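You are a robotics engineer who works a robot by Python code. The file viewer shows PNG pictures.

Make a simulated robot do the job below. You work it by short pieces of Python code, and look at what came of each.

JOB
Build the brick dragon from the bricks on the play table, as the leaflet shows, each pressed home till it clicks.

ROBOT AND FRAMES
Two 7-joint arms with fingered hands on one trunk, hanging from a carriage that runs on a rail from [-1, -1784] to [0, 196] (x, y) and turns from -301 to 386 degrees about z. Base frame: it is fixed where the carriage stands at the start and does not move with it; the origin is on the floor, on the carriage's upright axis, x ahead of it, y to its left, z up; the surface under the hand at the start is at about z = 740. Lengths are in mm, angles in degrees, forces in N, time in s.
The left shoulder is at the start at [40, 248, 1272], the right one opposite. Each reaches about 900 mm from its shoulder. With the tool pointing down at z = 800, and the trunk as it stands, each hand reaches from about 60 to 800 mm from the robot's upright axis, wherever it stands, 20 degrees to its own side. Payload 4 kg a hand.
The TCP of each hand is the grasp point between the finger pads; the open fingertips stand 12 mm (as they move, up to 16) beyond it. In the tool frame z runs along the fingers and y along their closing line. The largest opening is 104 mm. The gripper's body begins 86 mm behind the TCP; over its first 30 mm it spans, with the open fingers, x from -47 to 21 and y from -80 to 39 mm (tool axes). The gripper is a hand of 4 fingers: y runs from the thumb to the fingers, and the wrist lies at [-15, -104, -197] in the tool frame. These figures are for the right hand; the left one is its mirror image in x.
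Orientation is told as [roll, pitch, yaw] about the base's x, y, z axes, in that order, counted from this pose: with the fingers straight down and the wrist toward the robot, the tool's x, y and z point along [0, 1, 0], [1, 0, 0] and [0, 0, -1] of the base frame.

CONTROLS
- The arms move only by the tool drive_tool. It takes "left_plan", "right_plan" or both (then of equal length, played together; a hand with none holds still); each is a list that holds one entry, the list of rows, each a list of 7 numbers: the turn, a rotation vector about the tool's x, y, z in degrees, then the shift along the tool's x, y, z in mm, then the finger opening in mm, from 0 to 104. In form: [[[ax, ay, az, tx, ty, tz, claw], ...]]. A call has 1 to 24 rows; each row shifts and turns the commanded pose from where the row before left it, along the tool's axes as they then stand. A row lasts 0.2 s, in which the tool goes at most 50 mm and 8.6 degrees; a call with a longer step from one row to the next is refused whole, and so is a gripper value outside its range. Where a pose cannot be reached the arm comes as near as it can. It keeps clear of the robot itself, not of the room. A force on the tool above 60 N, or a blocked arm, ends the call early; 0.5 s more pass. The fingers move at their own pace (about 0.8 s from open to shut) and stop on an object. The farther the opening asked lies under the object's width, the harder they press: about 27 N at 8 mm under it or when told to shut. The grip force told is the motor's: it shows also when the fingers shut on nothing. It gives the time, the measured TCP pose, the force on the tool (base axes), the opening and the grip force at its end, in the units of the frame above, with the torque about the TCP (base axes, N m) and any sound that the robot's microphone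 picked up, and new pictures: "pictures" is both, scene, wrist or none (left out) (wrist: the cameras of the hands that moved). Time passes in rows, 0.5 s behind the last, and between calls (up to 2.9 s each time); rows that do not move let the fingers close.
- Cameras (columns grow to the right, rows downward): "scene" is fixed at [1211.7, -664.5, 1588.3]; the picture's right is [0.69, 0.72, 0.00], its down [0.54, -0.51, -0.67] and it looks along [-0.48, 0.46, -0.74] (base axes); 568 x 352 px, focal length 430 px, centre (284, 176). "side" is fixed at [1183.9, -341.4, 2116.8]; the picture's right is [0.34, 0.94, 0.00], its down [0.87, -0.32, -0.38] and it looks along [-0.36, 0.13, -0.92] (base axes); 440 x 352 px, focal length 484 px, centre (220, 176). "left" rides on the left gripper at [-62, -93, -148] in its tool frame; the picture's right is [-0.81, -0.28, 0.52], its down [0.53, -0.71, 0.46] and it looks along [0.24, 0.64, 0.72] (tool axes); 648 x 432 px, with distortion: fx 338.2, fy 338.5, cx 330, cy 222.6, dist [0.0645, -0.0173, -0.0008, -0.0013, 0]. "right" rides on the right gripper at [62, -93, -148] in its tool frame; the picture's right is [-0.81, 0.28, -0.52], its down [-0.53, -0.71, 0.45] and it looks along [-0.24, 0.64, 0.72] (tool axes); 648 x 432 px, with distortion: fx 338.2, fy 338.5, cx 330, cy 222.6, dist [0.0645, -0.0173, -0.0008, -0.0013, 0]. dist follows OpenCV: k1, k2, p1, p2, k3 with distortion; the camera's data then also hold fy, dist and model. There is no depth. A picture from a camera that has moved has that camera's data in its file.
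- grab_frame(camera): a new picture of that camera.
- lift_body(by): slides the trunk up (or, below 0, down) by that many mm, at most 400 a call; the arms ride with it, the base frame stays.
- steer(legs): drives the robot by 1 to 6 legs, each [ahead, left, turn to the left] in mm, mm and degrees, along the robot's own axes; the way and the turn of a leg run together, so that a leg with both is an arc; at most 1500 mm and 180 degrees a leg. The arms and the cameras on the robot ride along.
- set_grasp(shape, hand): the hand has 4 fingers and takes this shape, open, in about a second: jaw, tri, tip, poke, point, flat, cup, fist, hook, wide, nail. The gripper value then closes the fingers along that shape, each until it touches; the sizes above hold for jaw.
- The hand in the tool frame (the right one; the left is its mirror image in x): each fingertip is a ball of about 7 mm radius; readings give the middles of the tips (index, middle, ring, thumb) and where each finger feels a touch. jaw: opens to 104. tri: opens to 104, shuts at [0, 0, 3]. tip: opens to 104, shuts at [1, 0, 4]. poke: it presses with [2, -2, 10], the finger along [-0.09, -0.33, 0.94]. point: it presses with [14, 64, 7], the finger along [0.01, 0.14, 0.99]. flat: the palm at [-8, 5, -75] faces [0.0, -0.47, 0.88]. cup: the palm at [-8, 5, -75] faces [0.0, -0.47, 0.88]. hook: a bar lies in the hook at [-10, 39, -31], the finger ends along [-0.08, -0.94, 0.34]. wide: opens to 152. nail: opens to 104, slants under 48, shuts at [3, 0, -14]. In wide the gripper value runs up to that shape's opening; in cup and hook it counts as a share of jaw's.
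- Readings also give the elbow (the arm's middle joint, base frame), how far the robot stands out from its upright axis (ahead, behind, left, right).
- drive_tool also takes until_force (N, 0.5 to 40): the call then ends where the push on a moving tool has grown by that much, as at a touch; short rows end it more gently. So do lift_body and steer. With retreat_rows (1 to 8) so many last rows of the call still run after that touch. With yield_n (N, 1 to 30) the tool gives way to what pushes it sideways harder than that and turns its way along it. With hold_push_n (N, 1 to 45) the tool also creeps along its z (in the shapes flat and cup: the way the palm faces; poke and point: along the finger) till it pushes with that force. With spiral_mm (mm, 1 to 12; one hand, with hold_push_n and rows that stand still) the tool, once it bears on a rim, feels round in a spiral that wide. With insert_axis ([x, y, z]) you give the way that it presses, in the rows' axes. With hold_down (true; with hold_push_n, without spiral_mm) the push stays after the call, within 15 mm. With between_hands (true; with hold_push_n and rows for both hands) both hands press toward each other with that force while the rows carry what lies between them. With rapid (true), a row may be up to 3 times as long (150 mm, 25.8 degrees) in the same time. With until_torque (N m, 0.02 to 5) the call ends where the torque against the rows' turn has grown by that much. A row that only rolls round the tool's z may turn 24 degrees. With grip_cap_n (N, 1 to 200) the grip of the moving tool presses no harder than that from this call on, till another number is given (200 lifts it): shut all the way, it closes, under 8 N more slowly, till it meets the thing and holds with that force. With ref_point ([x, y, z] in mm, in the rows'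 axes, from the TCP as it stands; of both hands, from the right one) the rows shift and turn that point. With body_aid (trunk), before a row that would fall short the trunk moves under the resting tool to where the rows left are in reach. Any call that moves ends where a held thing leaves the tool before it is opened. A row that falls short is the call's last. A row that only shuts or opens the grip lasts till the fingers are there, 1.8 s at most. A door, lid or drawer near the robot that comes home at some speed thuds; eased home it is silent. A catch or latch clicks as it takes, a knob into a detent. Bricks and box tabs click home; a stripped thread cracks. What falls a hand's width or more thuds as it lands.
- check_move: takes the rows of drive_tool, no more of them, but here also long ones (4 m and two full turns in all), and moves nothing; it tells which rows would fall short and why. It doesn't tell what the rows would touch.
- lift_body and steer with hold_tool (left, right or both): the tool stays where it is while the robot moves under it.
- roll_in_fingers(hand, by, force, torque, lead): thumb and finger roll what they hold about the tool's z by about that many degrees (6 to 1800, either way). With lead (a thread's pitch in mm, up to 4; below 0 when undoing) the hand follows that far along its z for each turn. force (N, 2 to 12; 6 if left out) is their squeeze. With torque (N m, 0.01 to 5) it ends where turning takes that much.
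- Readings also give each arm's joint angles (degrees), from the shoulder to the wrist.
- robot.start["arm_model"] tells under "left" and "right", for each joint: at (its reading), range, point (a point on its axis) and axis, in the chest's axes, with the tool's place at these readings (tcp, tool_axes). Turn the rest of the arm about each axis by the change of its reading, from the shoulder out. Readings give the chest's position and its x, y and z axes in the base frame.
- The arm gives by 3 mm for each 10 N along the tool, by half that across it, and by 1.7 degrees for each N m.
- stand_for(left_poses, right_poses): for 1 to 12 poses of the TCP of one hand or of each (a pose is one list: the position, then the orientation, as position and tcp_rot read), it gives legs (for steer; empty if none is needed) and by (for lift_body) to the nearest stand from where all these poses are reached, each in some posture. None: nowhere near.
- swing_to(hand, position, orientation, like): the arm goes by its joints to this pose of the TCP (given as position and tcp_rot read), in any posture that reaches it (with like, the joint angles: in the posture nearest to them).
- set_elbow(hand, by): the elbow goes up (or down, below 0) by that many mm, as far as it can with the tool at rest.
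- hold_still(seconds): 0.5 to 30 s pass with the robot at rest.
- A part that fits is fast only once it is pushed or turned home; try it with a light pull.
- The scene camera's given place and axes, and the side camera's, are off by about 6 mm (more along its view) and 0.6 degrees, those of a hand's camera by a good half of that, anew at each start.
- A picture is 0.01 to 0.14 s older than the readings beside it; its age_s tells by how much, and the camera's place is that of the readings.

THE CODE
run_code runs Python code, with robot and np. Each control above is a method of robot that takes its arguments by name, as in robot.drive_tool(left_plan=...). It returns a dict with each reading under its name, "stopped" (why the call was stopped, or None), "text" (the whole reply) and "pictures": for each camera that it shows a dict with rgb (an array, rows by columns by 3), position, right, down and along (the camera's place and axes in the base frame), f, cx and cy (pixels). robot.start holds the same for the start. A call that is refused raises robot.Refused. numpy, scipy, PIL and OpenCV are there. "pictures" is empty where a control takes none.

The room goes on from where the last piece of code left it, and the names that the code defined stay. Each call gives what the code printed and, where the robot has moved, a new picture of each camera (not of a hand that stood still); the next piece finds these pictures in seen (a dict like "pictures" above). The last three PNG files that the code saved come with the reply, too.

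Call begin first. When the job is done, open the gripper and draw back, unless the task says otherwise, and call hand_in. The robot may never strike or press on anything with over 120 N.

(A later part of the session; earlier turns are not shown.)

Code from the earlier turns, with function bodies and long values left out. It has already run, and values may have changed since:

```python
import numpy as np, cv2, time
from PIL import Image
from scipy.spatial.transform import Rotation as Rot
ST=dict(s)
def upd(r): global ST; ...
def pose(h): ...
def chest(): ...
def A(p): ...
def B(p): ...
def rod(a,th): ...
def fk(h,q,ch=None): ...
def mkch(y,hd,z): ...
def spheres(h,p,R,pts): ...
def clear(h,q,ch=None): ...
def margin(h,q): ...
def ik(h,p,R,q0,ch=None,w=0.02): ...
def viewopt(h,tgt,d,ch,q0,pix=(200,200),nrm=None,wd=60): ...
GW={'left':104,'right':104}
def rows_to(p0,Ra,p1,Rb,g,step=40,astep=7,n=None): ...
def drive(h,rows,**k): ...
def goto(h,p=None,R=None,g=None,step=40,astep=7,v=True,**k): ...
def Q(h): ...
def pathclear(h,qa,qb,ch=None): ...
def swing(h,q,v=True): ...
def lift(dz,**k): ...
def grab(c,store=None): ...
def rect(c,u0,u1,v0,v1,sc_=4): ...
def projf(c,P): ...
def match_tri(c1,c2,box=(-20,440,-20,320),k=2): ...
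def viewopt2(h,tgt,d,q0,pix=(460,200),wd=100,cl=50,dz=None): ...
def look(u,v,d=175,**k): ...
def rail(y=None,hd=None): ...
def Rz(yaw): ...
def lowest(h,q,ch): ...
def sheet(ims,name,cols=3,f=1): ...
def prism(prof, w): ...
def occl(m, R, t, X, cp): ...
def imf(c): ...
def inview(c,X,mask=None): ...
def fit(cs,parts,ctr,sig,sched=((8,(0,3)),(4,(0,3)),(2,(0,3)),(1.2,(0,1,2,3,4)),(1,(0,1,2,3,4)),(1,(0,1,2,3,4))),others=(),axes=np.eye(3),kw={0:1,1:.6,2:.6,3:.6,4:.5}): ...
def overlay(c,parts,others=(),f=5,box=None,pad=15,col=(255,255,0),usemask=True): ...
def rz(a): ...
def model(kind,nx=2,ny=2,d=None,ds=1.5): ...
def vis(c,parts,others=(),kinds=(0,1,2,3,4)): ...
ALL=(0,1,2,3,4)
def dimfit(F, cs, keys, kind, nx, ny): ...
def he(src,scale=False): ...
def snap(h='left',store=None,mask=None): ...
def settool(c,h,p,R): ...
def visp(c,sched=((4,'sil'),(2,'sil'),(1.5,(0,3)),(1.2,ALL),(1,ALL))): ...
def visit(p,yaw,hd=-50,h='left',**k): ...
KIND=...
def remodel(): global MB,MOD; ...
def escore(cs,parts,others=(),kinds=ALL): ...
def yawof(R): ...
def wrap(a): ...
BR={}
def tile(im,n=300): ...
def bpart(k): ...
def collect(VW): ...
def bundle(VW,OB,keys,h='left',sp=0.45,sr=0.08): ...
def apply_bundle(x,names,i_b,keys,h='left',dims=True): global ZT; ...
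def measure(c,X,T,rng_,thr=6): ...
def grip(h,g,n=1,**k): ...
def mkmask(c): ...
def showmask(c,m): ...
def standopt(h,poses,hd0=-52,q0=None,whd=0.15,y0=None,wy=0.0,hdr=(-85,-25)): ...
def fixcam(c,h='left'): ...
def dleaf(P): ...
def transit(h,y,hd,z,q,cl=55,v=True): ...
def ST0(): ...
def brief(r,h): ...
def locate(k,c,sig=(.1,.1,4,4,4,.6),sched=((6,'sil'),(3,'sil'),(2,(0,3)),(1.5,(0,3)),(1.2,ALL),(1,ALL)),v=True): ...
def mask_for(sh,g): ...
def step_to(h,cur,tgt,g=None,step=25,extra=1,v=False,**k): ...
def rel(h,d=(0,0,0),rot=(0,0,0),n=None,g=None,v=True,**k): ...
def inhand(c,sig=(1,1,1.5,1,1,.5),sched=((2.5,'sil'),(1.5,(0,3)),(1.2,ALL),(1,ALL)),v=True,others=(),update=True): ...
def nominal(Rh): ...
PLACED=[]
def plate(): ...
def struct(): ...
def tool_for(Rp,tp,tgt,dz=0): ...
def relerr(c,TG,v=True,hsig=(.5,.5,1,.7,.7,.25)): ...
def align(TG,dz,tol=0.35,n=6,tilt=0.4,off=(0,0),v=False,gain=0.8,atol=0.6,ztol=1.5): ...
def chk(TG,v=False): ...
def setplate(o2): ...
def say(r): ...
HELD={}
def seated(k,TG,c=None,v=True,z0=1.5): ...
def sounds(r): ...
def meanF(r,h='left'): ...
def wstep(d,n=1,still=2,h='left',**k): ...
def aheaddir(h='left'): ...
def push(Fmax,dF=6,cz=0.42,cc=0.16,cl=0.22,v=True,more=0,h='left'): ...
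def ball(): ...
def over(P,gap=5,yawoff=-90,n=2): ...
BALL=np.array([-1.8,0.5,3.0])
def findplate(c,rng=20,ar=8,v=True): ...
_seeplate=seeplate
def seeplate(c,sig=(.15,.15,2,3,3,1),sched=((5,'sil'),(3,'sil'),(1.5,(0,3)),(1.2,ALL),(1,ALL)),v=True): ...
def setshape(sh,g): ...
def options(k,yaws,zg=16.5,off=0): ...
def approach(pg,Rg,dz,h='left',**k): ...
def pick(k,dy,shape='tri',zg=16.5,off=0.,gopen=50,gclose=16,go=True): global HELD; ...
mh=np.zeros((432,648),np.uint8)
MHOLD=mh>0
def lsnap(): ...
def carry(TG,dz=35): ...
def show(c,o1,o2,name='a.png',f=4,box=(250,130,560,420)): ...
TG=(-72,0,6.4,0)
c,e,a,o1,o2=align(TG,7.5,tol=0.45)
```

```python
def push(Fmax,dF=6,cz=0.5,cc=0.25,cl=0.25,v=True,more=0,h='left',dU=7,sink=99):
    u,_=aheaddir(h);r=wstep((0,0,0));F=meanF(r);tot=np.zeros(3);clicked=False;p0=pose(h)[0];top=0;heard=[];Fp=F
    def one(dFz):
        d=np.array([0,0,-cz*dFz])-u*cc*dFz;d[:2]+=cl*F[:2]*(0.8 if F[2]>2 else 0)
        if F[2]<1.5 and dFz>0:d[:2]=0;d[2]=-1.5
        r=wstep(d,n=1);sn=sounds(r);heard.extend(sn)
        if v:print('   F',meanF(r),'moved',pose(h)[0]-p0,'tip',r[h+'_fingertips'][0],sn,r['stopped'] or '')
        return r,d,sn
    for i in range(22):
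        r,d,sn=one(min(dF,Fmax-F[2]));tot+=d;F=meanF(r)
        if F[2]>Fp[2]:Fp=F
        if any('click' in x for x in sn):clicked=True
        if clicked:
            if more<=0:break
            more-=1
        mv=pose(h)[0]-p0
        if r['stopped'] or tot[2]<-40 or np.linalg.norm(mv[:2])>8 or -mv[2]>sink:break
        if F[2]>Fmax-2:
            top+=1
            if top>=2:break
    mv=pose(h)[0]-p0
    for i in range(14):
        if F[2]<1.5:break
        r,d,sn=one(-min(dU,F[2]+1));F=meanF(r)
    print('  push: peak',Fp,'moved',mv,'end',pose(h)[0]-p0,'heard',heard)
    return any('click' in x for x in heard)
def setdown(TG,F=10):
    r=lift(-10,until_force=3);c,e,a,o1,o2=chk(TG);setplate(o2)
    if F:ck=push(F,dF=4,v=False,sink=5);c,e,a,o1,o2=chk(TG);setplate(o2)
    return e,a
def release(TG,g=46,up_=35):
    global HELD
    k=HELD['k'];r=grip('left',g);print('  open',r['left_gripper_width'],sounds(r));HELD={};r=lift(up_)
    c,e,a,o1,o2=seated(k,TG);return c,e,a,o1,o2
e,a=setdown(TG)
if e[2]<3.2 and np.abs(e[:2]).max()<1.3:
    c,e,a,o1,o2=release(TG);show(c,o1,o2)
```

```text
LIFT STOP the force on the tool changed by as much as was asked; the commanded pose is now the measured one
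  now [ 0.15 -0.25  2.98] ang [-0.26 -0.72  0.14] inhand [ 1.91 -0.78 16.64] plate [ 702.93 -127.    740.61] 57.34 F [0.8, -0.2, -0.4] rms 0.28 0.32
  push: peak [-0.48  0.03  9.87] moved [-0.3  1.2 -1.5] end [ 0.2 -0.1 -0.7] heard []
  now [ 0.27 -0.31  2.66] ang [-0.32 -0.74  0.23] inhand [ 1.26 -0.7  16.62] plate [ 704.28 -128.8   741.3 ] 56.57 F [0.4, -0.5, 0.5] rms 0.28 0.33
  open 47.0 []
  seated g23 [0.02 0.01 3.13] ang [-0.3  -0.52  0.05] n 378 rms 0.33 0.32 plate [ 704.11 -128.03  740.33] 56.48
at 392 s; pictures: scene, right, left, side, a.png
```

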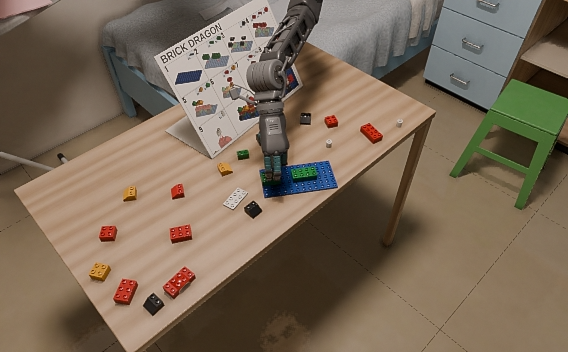

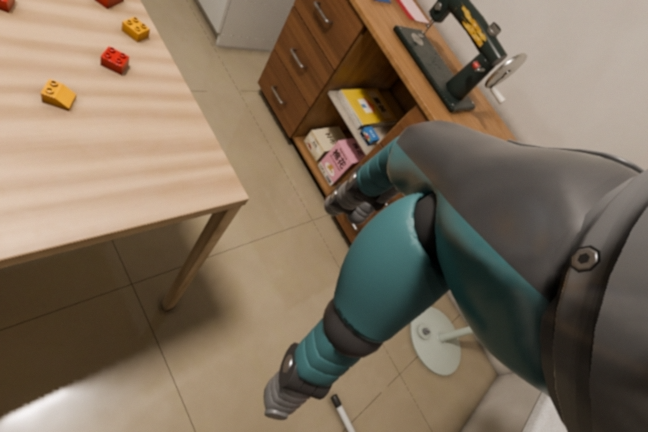

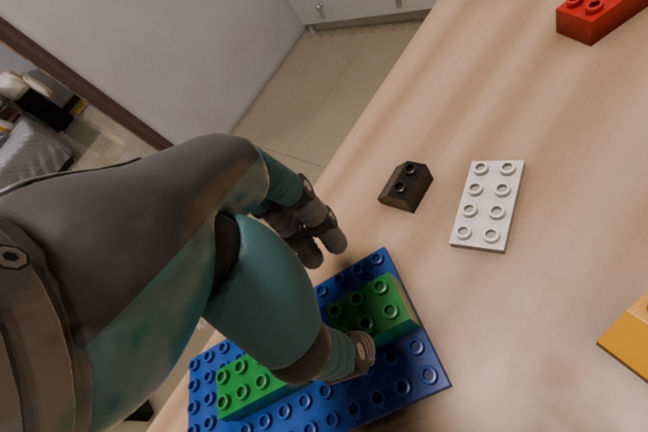

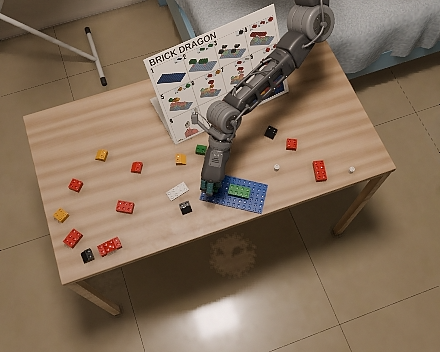

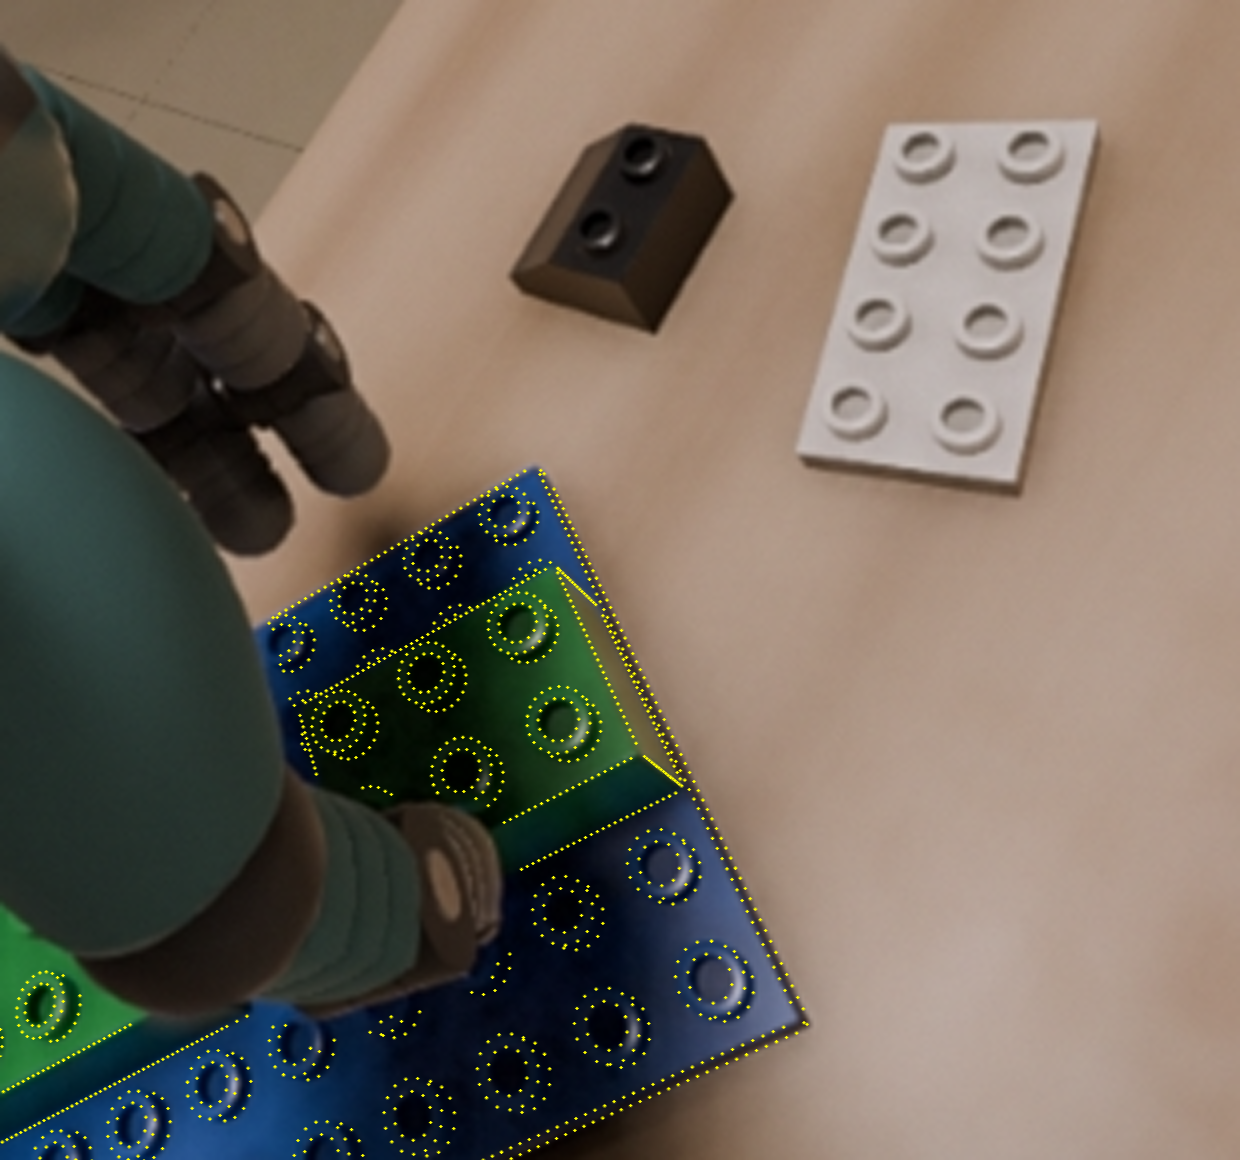

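```python
def over(P,gap=5,yawoff=-90,n=2,tilt=0,extra=()):
    for i in range(n+1):
        c=lsnap();PLACED.extend(extra)
        try:o2=seeplate(c,v=False)
        finally:
            for _ in extra:PLACED.pop()
        _,Rp,tp=o2['parts'][0]
        if o2['rms']>0.47:Rp,tp=plate();print('  plate fit poor',o2['rms'])
        e=Rp.T@(c['tp']+c['tR']@BALL-tp)-P
        if i==n or (i and np.abs(e[:2]).max()<0.7 and e[2]<7+gap+3):break
        Rt=Rz(yawof(Rp)+yawoff)@rod([1,0,0],np.radians(-tilt));pt=tp+Rp@np.array(P,float)+[0,0,7+gap]-Rt@BALL
        q,err=ik('left',pt,Rt,Q('left'));assert err<1.5 and clear('left',q)[0]>25,(err,clear('left',q))
        if i:pt=c['tp']+(pt-c['tp'])*0.8
        r=step_to('left',(c['tp'],c['tR']),(pt,Rt),until_force=4,step=12)
        if r['stopped']:break
    print('  ball',e,'rms',round(o2['rms'],2),'clear',np.round(clear('left',Q('left'))));return e
BALL=np.array([-1.9,0.,3.0])
setshape('poke',0)
over(np.array([-72,0,6.4+19.2+3+3.5]),tilt=15,n=3,extra=[('g23',rz(0),np.array([-72,0,9.4]))])
r=lift(-12,until_force=3);say(r)
ck=push(48)
lift(30);c,e,a,o1,o2=seated('g23',TG);show(c,o1,o2)
```

```text
ball [-0.34  0.5  12.22] rms 0.33 clear [71. 57.]
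LIFT STOP the force on the tool changed by as much as was asked; the commanded pose is now the measured one
  [397.2] z=781.1 F=[0.5, 0.3, 0.4] M=[-0.01, 0.0, -0.03] w=0.0 gf=0.2 touch=None ['stopped: the force on the tool changed by as much as was asked; the commanded pose is now the measured one']
   F [ 0.02 -0.15  1.45] moved [ 0.3 -0.1 -0.1] tip [-2.4, 0.1, 2.9] [] 
   F [-0.07  1.44  4.2 ] moved [ 0.4 -1.3 -0.6] tip [-1.3, 3.8, 3.0] [] 
   F [ 0.34 -1.41  7.16] moved [ 1.3 -1.4  0.1] tip [-2.8, 0.4, 3.0] [] 
   F [ 0.31  0.19 10.91] moved [ 0.  -1.6 -1.4] tip [-2.1, 2.5, 4.0] [] 
   F [ 2.12  0.39 14.28] moved [-0.8 -0.3 -0.7] tip [-1.6, 1.5, 4.7] [] 
   F [ 1.34  0.08 18.55] moved [ 1.7 -2.1 -1.3] tip [-2.9, 0.2, 3.1] [] 
   F [ 2.2  -0.01 22.43] moved [ 1.4 -1.8 -1.5] tip [-2.9, 0.2, 3.1] [] 
   F [ 1.16  0.64 26.62] moved [ 1.5 -1.9 -1.5] tip [-2.9, 0.2, 3.1] [] 
   F [ 1.15 -0.62 28.74] moved [ 1.3 -1.3 -1.2] tip [-2.9, 0.2, 3.1] [] 
   F [ 1.17  0.92 34.72] moved [ 1.5 -1.4 -1.3] tip [-2.9, 0.2, 3.1] [] 
   F [ 0.55  1.31 36.88] moved [ 0.1 -0.4 -1.7] tip [-2.1, -0.8, 3.3] ['heard: click'] 
   F [ 1.43 -0.29 31.18] moved [ 0.6 -0.4 -3.8] tip [-2.8, -0.7, 1.7] [] 
   F [-0.33  0.14 26.99] moved [-0.3 -0.1 -2.9] tip [-2.1, 0.5, 2.7] [] 
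   F [-4.15  2.19 24.79] moved [-2.5  0.4 -4.1] tip [-2.6, 1.1, 2.9] [] 
   F [-5.3   2.49 19.43] moved [-1.7  0.9 -3.1] tip [-1.2, 3.3, 3.9] [] 
   F [-3.64  1.82 13.54] moved [-1.9  1.1 -3.3] tip [-1.0, 6.1, 5.2] [] 
   F [-1.35 -0.32  7.89] moved [-1.2  0.8 -2.7] tip [-1.7, 3.4, 3.7] [] 
   F [-0.18 -0.89  2.11] moved [-0.6  1.8 -3. ] tip [-2.2, 3.5, 3.8] [] 
   F [ 0.27 -0.09  0.64] moved [-0.4  2.  -2.9] tip [-2.2, 3.5, 3.8] [] 
  push: peak [ 0.55  1.31 36.88] moved [ 0.1 -0.4 -1.7] end [-0.4  2.  -2.9] heard ['heard: click']
  seated g23 [0.01 0.   0.12] ang [-0.19 -0.36 -0.04] n 437 rms 0.3 0.32 plate [ 706.39 -129.15  741.17] 56.51
at 416 s; pictures: scene, right, left, side, a.png
```

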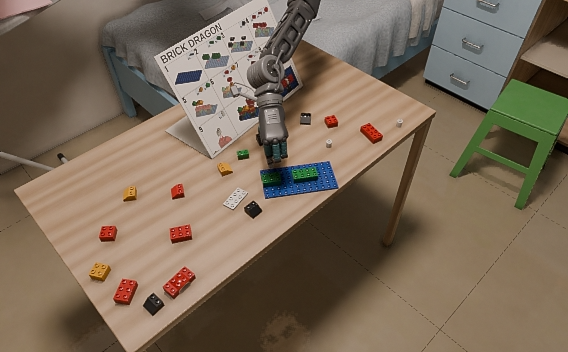

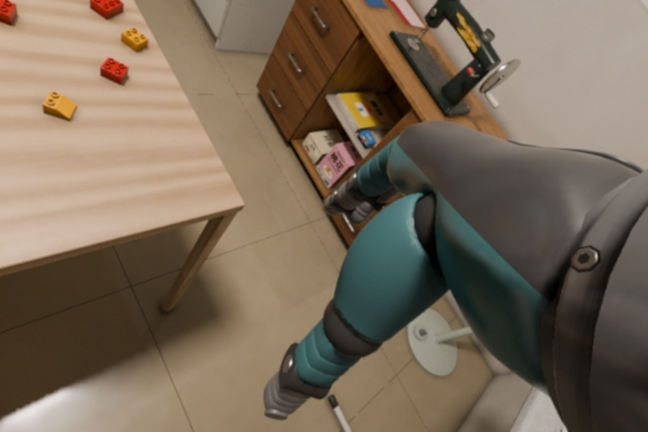

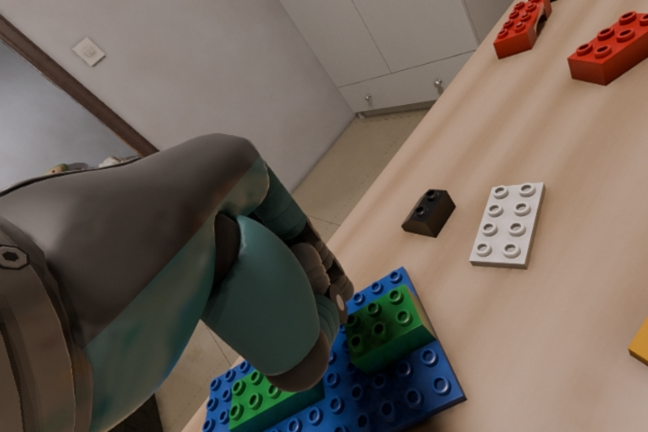

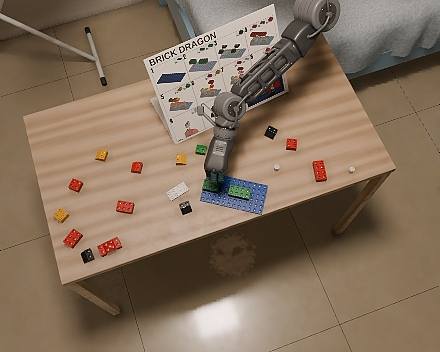

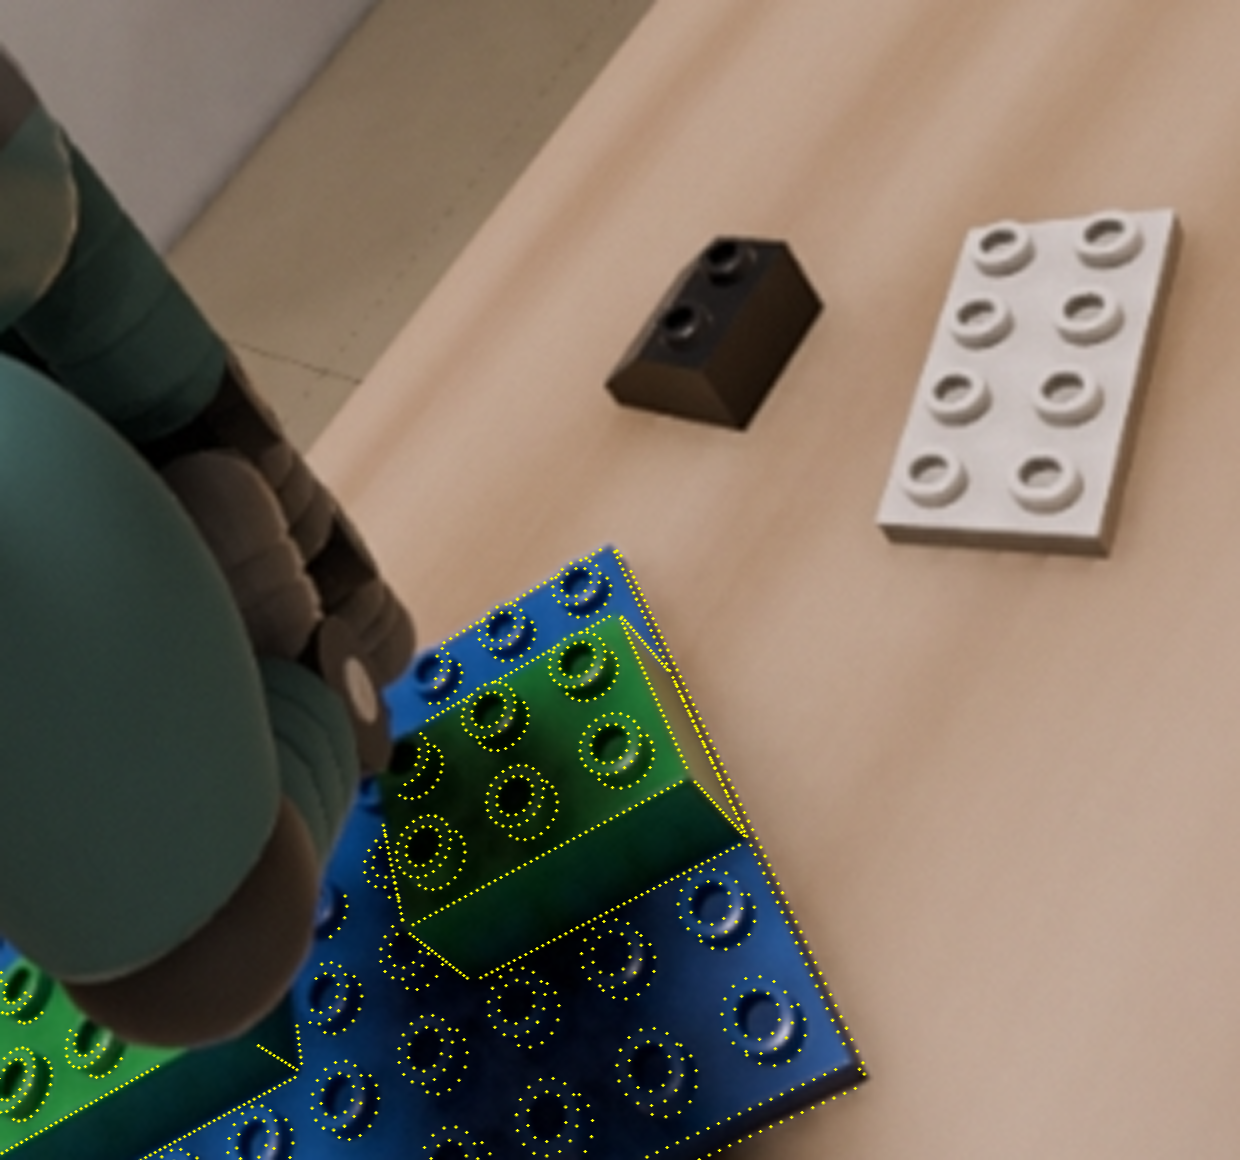

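```python
PLACED.append(('g23',rz(0),np.array([-72,0,6.4])))
options('k1',(90,));options('k2',(-90,90));options('k3',(-90,90));options('k4',(-90,90))
Rp,tp=plate()
for P,yw in(((-80,32),180),((-80,-32),180),((32,32),0),((32,-32),0)):
    pg=tp+Rp@[*P,22];Rg=Rz(yawof(Rp)+yw);y,hd,z,qs,c=standopt('left',[(pg,Rg),(pg+[0,0,45],Rg)]);print(P,round(y),round(hd),round(z),qs[0].round(),round(c,1),np.round(clear('left',qs[0],mkch(y,hd,z))))
```

```text
k1 90 6 stand -488 -52 1321 [ 17.  36. -21.  65.   3. -60.  74.] 1.3 [60. 32.]
k2 -90 -88 stand -137 -54 1290 [ 14.  37.  -2.  61.  69. -58. -62.] 7.1 [60. 32.]
k2 90 92 stand -543 -51 1348 [ -6.  48.  -2.  59.  24. -84. 129.] 7.6 [77. 32.]
k3 -90 -110 stand 185 -52 1311 [ 19.  24. -20.  68.  61. -60. -62.] 5.2 [24. 32.]
k3 90 70 stand -349 -58 1507 [-26.  40. -20.  63.  13. -59. 149.] 11.1 [31. 32.]
k4 -90 -139 stand 185 -50 1327 [  14.   32.  -13.   65.   72.  -80. -100.] 7.4 [57. 32.]
k4 90 41 stand -124 -52 1505 [-18.  34. -19.  65. -10. -54. 126.] 2.9 [56. 32.]
(-80, 32) -46 -53 1290 [ 16.  35.  -4.  62.  73. -79. -91.] 8.1 [66. 38.]
(-80, -32) -149 -57 1290 [  11.   41.    8.   54.   76.  -83. -102.] 13.8 [79. 38.]
(32, 32) -196 -50 1394 [  2.  38. -13.  64.   4. -75. 113.] 3.1 [92. 38.]
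(32, -32) -218 -49 1331 [  9.  40. -10.  64.   5. -80. 105.] 3.5 [69. 38.]
at 416 s; pictures: none, as the robot has not moved
```

```python
pick('k4',90,zg=13.5,off=-2.5,gopen=48)
```

```text
rail [-0.1, -128.3, -53.8] None
[425.9] left p=[552.9, 53.9, 800.6] rot=[0.1, 0.1, 40.9] F=[-0.4, -0.8, -0.5] M=[-0.04, -0.02, 0.0] w=0.0 gf=0.1 stop=None
  q [-28.6  38.4 -12.5  78.7  -6.  -59.7 126. ] want [-28.  40. -15.  79.  -5. -60. 128.] chest [0.1, -126.2, 1506.4] -54.2 [77. 76.]
k4 [555.41  52.53 740.48] -48.47 x [ 0.   -0.    0.58 -0.1   0.28 -0.26] n 156 rms 0.34 in tool [-2.74 -0.21 59.46]
   to go [ 1.59 -0.53  8.16] rms 0.28
   to go [-0.45 -0.12  8.29] rms 0.3
k4 [556.24  51.94 740.67] -48.62 x [ 0.   -0.01  0.02  0.   -0.65 -0.06] n 143 rms 0.25 in tool [-2.59  0.51 12.83]
  [433.8] z=754.7 F=[-0.8, 0.9, 0.4] M=[0.01, 0.03, 0.03] w=23.0 gf=25.6 touch=[[-8.7, 16.4, 3.2], [9.9, 15.6, 3.8], None, [0.5, -15.8, 3.0]] []
 inhand [-2.63 -0.07 12.88] dev [ 0.04  0.04 -1.71] chg [ 0.2   0.14 -1.58 -0.07 -0.61  0.04] n 123 rms 0.34
  [434.9] z=789.4 F=[0.4, 0.1, 0.4] M=[0.02, -0.02, 0.01] w=23.0 gf=24.2 touch=[[-8.5, 16.0, 3.8], [9.9, 16.0, 4.8], None, [0.2, -16.1, 2.7]] []
 inhand [-2.42 -0.23 12.93] dev [ 0.24  0.68 -1.8 ] chg [ 0.21  0.63 -0.09  0.11 -0.13  0.02] n 113 rms 0.29
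at 435 s; pictures: scene, right, left, side, a.png
```

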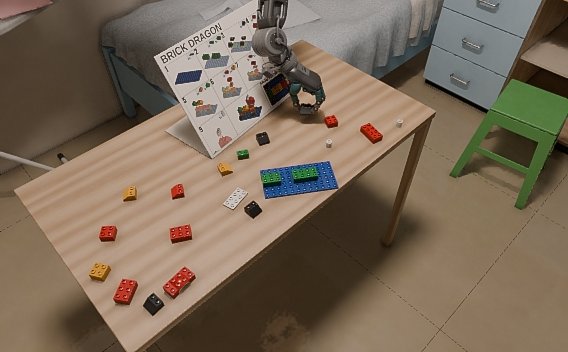

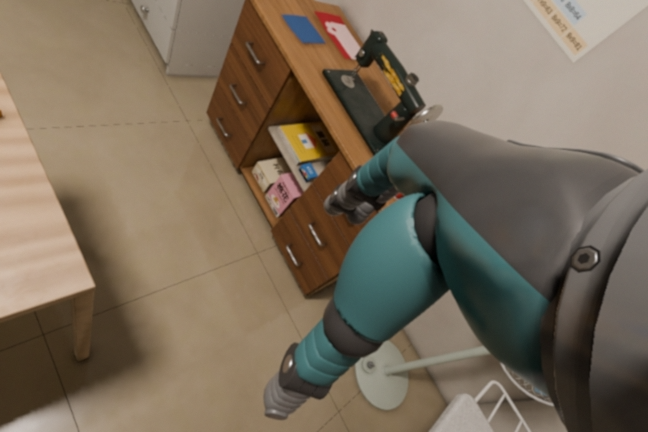

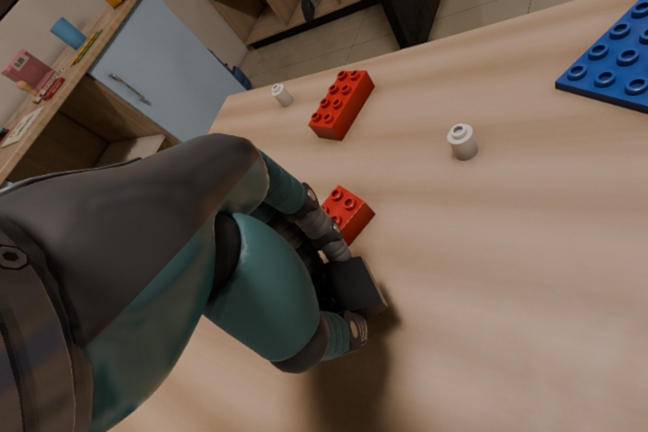

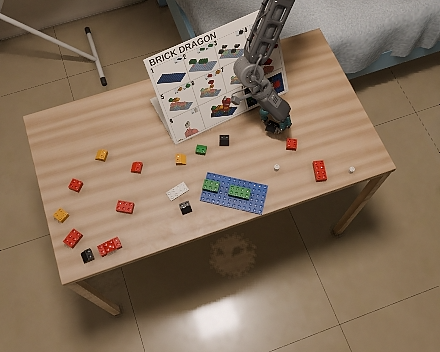

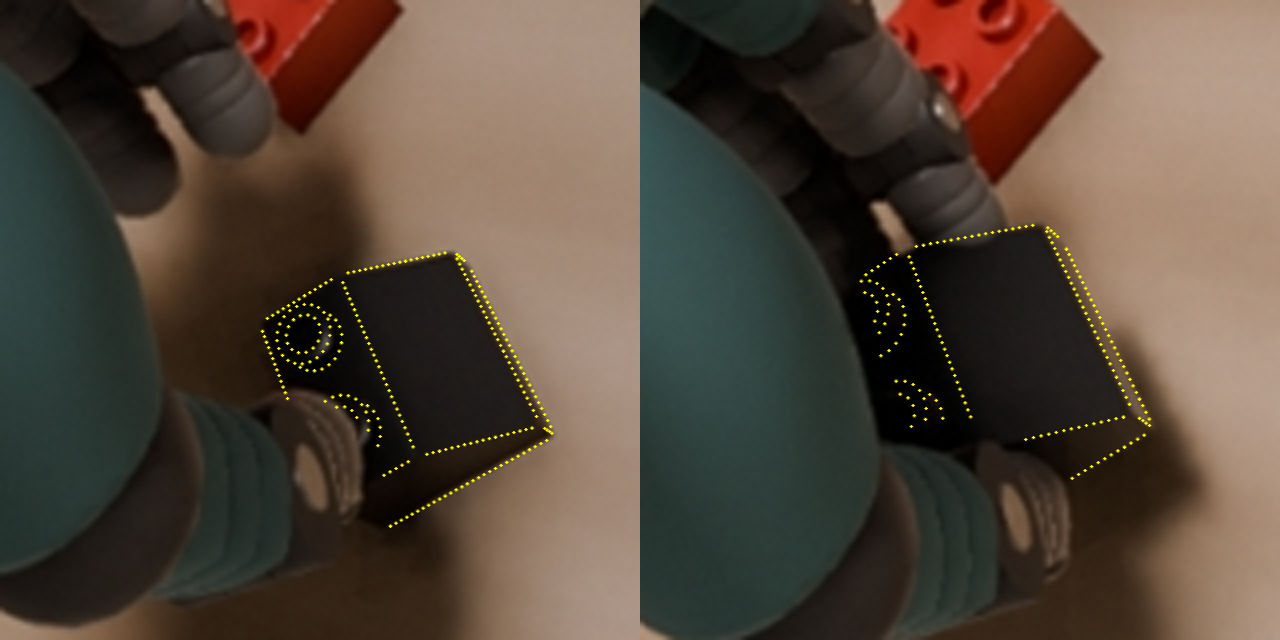

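```python
def anchor(): HELD['R0'],HELD['t0']=HELD['R'].copy(),HELD['t'].copy()
def relerr(c,TG,v=True,hsig=None):
    if 'R0' in HELD:HELD['R'],HELD['t']=HELD['R0'].copy(),HELD['t0'].copy()
    hsig=hsig or HELD.get('sig',(.5,.5,1,.7,.7,.2))
    o1=inhand(c,sig=hsig,v=v,sched=((2,(0,3)),(1.5,(0,3)),(1.2,ALL),(1,ALL)));o2=seeplate(c,v=v);_,Rp,tp=o2['parts'][0]
    Rb=c['tR']@HELD['R'];tb=c['tp']+c['tR']@HELD['t']
    e=Rp.T@(tb-tp)-np.array(TG[:3]);a=Rot.from_matrix(Rp.T@Rb@rz(TG[3]).T).as_rotvec(degrees=True)
    if KIND[HELD['k']][0]=='round':a[2]=0
    return e,a,Rp,tp,o1,o2
def carry(TG,dz=35,off=(0,0)):
    anchor();pt,Rt=tool_for(*plate(),(TG[0]+off[0],TG[1]+off[1],*TG[2:]));approach(pt,Rt,dz)
    c=lsnap();e,a,Rp,tp,o1,o2=relerr(c,TG);setplate(o2);return c,o1,o2
def show(c,o1,o2,name='a.png',f=4,box=(250,160,520,420),gam=0.65):
    cc={**c,'rgb':(255*(c['rgb']/255.)**gam).astype(np.uint8)};Image.fromarray(overlay(cc,o1['parts']+o2['parts'],f=f,box=box)).save(name)
TG=(32,-32,6.4,-90)
carry(TG,40,off=(0,-3))
c,e,a,o1,o2=align(TG,27,tol=1,off=(0,-2.5),n=3)
r=lift(-(e[2]-8),until_force=3)
c,e,a,o1,o2=chk(TG,v=True);show(c,o1,o2)
```

```text
rail [2.0, -210.3, -49.3] None
[445.1] left p=[752.1, -120.6, 800.3] rot=[-0.8, -0.2, 54.5] F=[0.1, -0.6, 0.4] M=[0.03, -0.01, 0.0] w=23.2 gf=24.6 stop=None
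  q [  6.   42.9  -8.8  72.    7.5 -83.5 104.3] want [  6.  42.  -8.  72.   7. -84. 104.] chest [-1.5, -212.9, 1333.5] -49.2 [79. 75.]
 inhand [-2.23 -0.29 12.92] dev [ 0.24  0.72 -0.93] chg [ 0.01  0.04  0.86  0.18 -0.02 -0.01] n 93 rms 0.2
 plate [ 706.25 -129.11  741.06] 56.42 n 699 rms 0.41
  err [ 0.09 -3.12 39.54] ang [-0.01  0.07 -0.97] rms 0.2 0.41
  err [-1.41 -2.72 27.64] ang [-0.01  0.12  0.07] rms 0.23 0.38
  err [-0.48 -2.56 26.49] ang [-0.    0.1   0.09] rms 0.2 0.36
 inhand [-2.22 -0.28 12.92] dev [ 0.28  0.68 -1.04] chg [ 0.04 -0.    0.76  0.2  -0.01 -0.01] n 94 rms 0.21
 plate [ 706.72 -129.12  740.15] 56.45 n 495 rms 0.39
  now [-0.11 -2.47  8.18] ang [-0.05  0.05  0.12] inhand [-2.22 -0.28 12.92] plate [ 706.72 -129.12  740.15] 56.45 F [0.0, -0.1, 0.1] rms 0.21 0.39
at 449 s; pictures: scene, right, left, side, a.png
```

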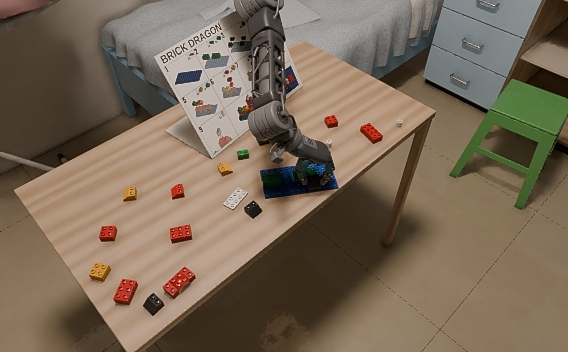

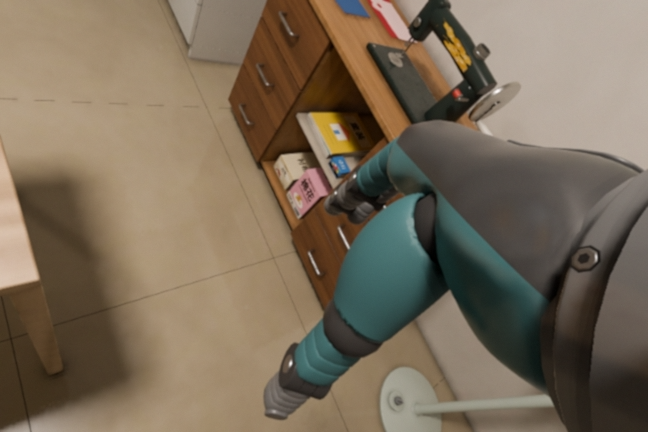

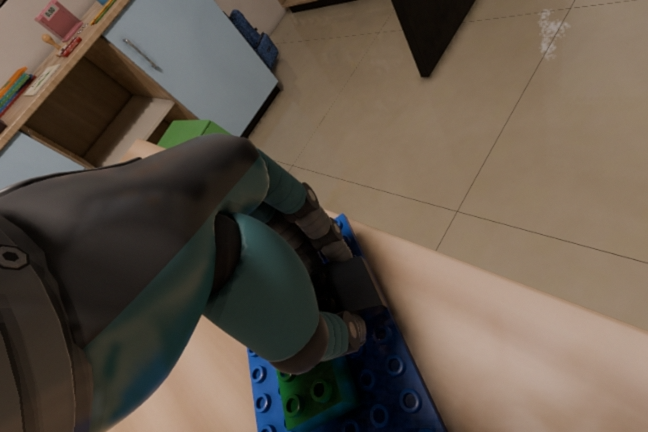

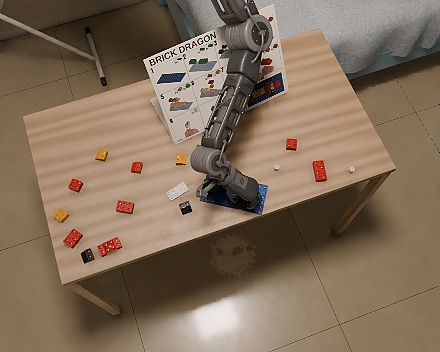

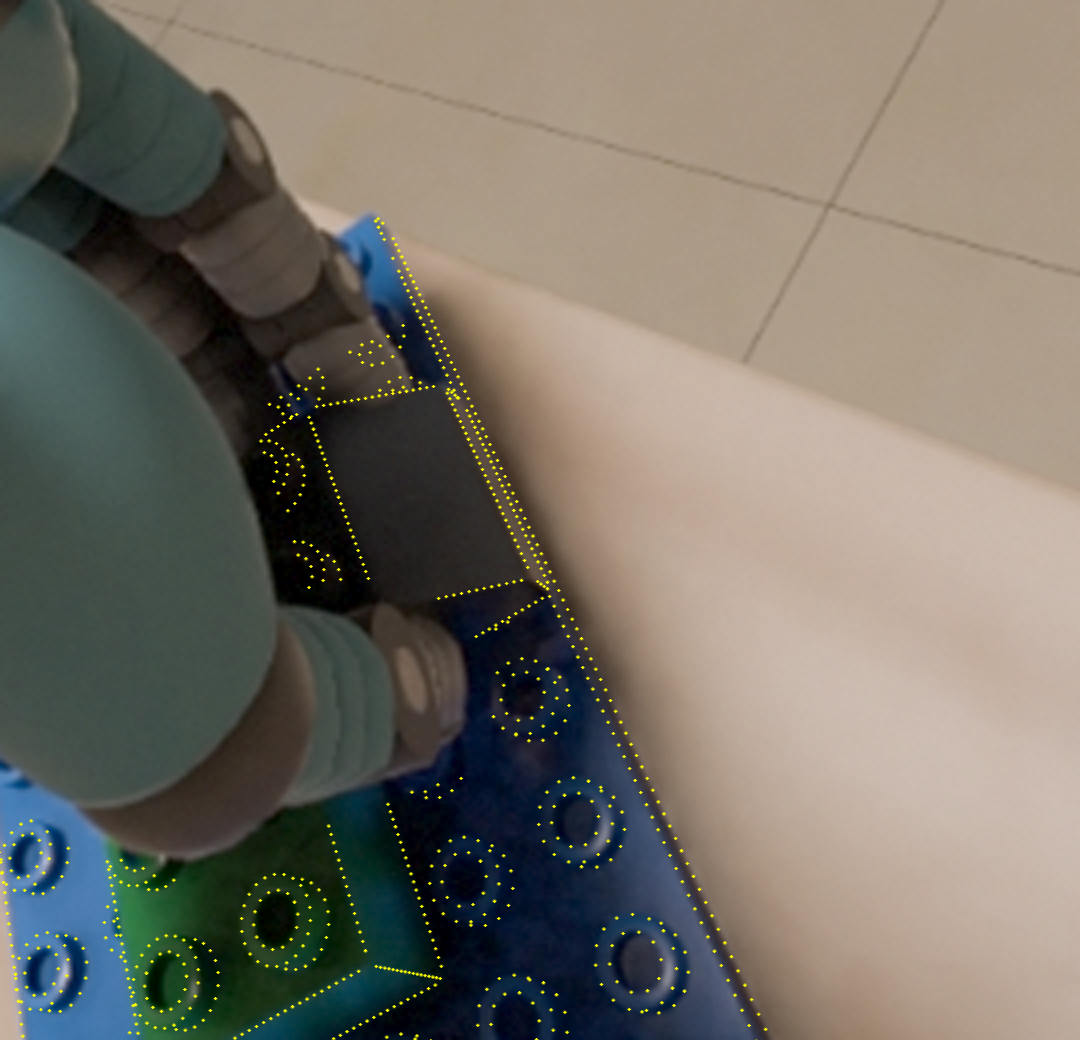

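```python
c,e,a,o1,o2=align(TG,7.5,tol=0.45,off=(0,-0.3),gain=0.7)
e,a=setdown(TG,8)
if e[2]<3.5 and np.abs(e[:2]).max()<1.3:
    c,e,a,o1,o2=release(TG,44);show(c,o1,o2)
```

```text
err [-0.13 -2.47  8.18] ang [-0.06  0.07  0.14] rms 0.23 0.39
  err [-0.89 -0.04  8.  ] ang [0.01 0.14 0.14] rms 0.17 0.36
  err [ 0.69 -0.44  9.06] ang [-0.01  0.12  0.19] rms 0.2 0.35
  err [ 0.01 -0.21  7.51] ang [0.03 0.1  0.08] rms 0.18 0.36
LIFT STOP the force on the tool changed by as much as was asked; the commanded pose is now the measured one
  now [0.38 0.08 2.87] ang [0.17 0.04 0.25] inhand [-1.93 -0.23 12.92] plate [ 706.99 -128.9   741.67] 56.36 F [-1.1, 0.1, 0.9] rms 0.23 0.39
  push: peak [-0.22  0.13  7.71] moved [-1.1 -0.7 -1.2] end [1.2 1.3 1.1] heard []
  now [0.37 0.08 3.66] ang [ 0.15 -0.11  0.4 ] inhand [-2.3  -0.24 12.92] plate [ 707.73 -127.83  741.19] 56.02 F [-0.2, 0.0, -1.6] rms 0.21 0.42
at 457 s; pictures: scene, right, left, side
```

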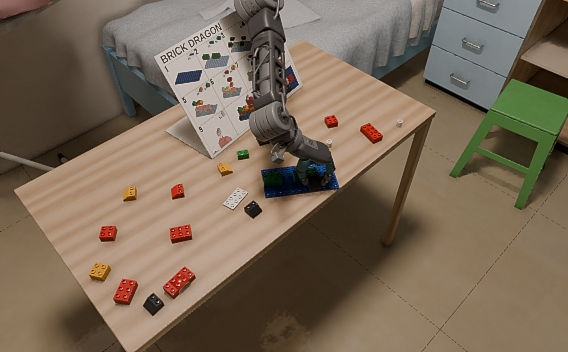

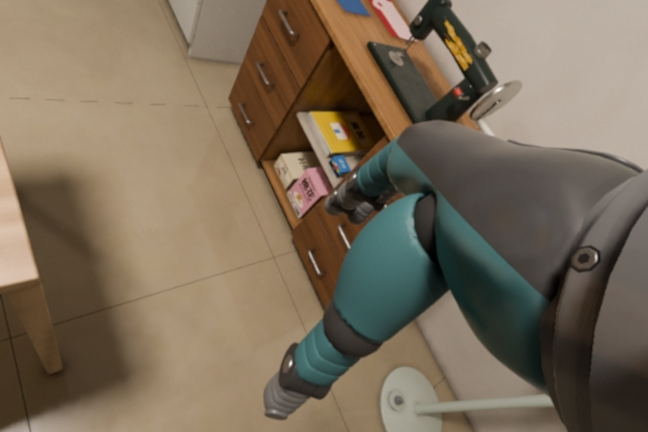

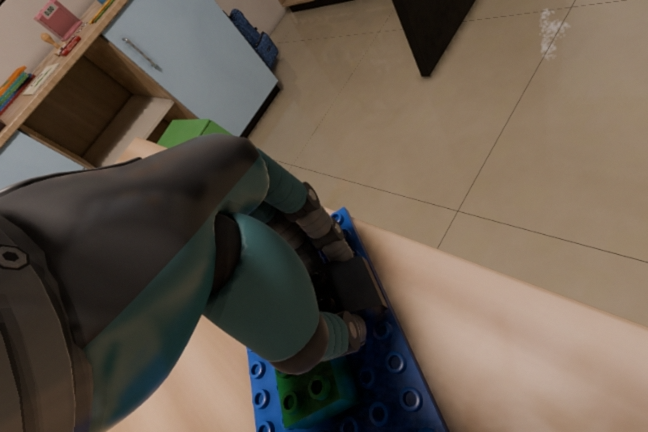

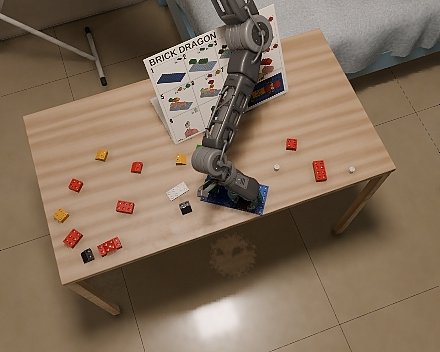

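```python
def setdown(TG,F=6):
    r=upd(robot.lift_body(by=-12.,until_force=F));print('  down:',bool(r['stopped']),sounds(r));c,e,a,o1,o2=chk(TG)
    if o2['rms']<0.43:setplate(o2)
    return e,a
def press(k,TG,at=(0,0),yawoff=-90,tilt=15,Fmax=48,dz=3,v=False,z0=3):
    P=np.array(TG[:3],float)+rz(TG[3])@[at[0],at[1],MOD[k]['h']+z0+dz]
    setshape('poke',0)
    over(P,tilt=tilt,n=3,yawoff=yawoff,extra=[] if any(p[0]==k for p in PLACED) else [(k,rz(TG[3]),np.array(TG[:3],float)+[0,0,z0])])
    r=upd(robot.lift_body(by=-16.,until_force=3));assert r['stopped'],'no touch'
    ck=push(Fmax,v=v,dF=6)
    lift(28);c,e,a,o1,o2=seated(k,TG)
    if ck and not any(p[0]==k for p in PLACED):PLACED.append((k,rz(TG[3]),np.array(TG[:3],float)))
    return ck,c,e,a,o1,o2
e,a=setdown(TG,4)
if e[2]<3.5 and np.abs(e[:2]).max()<1.3:
    c,e,a,o1,o2=release(TG,44);show(c,o1,o2)
    if e[2]<4 and np.abs(a).max()<3:
        ck,c,e,a,o1,o2=press('k4',TG,at=(-3,0),yawoff=0,tilt=10,v=True,Fmax=42);show(c,o1,o2,'b.png')
```

```text
down: True []
  now [0.36 0.12 3.  ] ang [0.14 0.04 0.47] inhand [-2.64 -0.76 12.96] plate [ 708.46 -127.25  740.5 ] 55.11 F [-0.7, -0.4, 0.9] rms 0.22 0.37
  open 44.3 []
  seated k4 [0.   0.   3.25] ang [0.27 0.23 0.09] n 136 rms 0.29 0.42 plate [ 707.81 -127.75  740.34] 55.26
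  ball [-0.53  0.97 12.58] rms 0.36 clear [73. 60.]
   F [0.27 0.11 0.31] moved [ 1.   0.4 -1. ] tip [-1.9, 0.2, 2.9] [] 
   F [-0.34 -0.21  1.8 ] moved [ 0.   0.7 -1.5] tip [-1.7, 1.2, 3.4] [] 
   F [ 1.13 -0.5   6.16] moved [-0.2  1.2 -2. ] tip [-1.7, 1.2, 3.4] [] 
   F [ 0.92 -0.27 10.53] moved [ 1.3 -0.2 -1.4] tip [-1.7, 1.2, 3.4] [] 
   F [ 0.12 -0.06 16.55] moved [ 1.5  0.1 -1.6] tip [-1.7, 1.2, 3.4] [] 
   F [-1.06  1.62 22.57] moved [ 2.   0.4 -3.4] tip [-2.3, 0.2, 3.0] ['heard: click'] 
   F [-0.25  0.25 16.65] moved [ 1.9  0.8 -3.4] tip [-3.0, -1.6, 3.1] [] 
   F [-0.21  0.5  11.19] moved [ 0.9 -0.6 -2.9] tip [-2.9, -0.4, 1.2] [] 
   F [0.42 0.03 1.87] moved [ 0.9  1.2 -4.2] tip [-2.7, -2.5, 1.5] [] 
   F [ 0.07 -0.11  0.55] moved [-0.2  0.5 -2.5] tip [-1.9, 0.4, 2.9] [] 
  push: peak [-1.06  1.62 22.57] moved [ 2.   0.4 -3.4] end [-0.2  0.5 -2.5] heard ['heard: click']
  seated k4 [-0.    0.01  5.53] ang [-0.6  -0.25  0.06] n 69 rms 0.48 0.62 plate [ 708.07 -127.45  741.25] 55.71
at 477 s; pictures: scene, right, left, side, a.png, b.png
```

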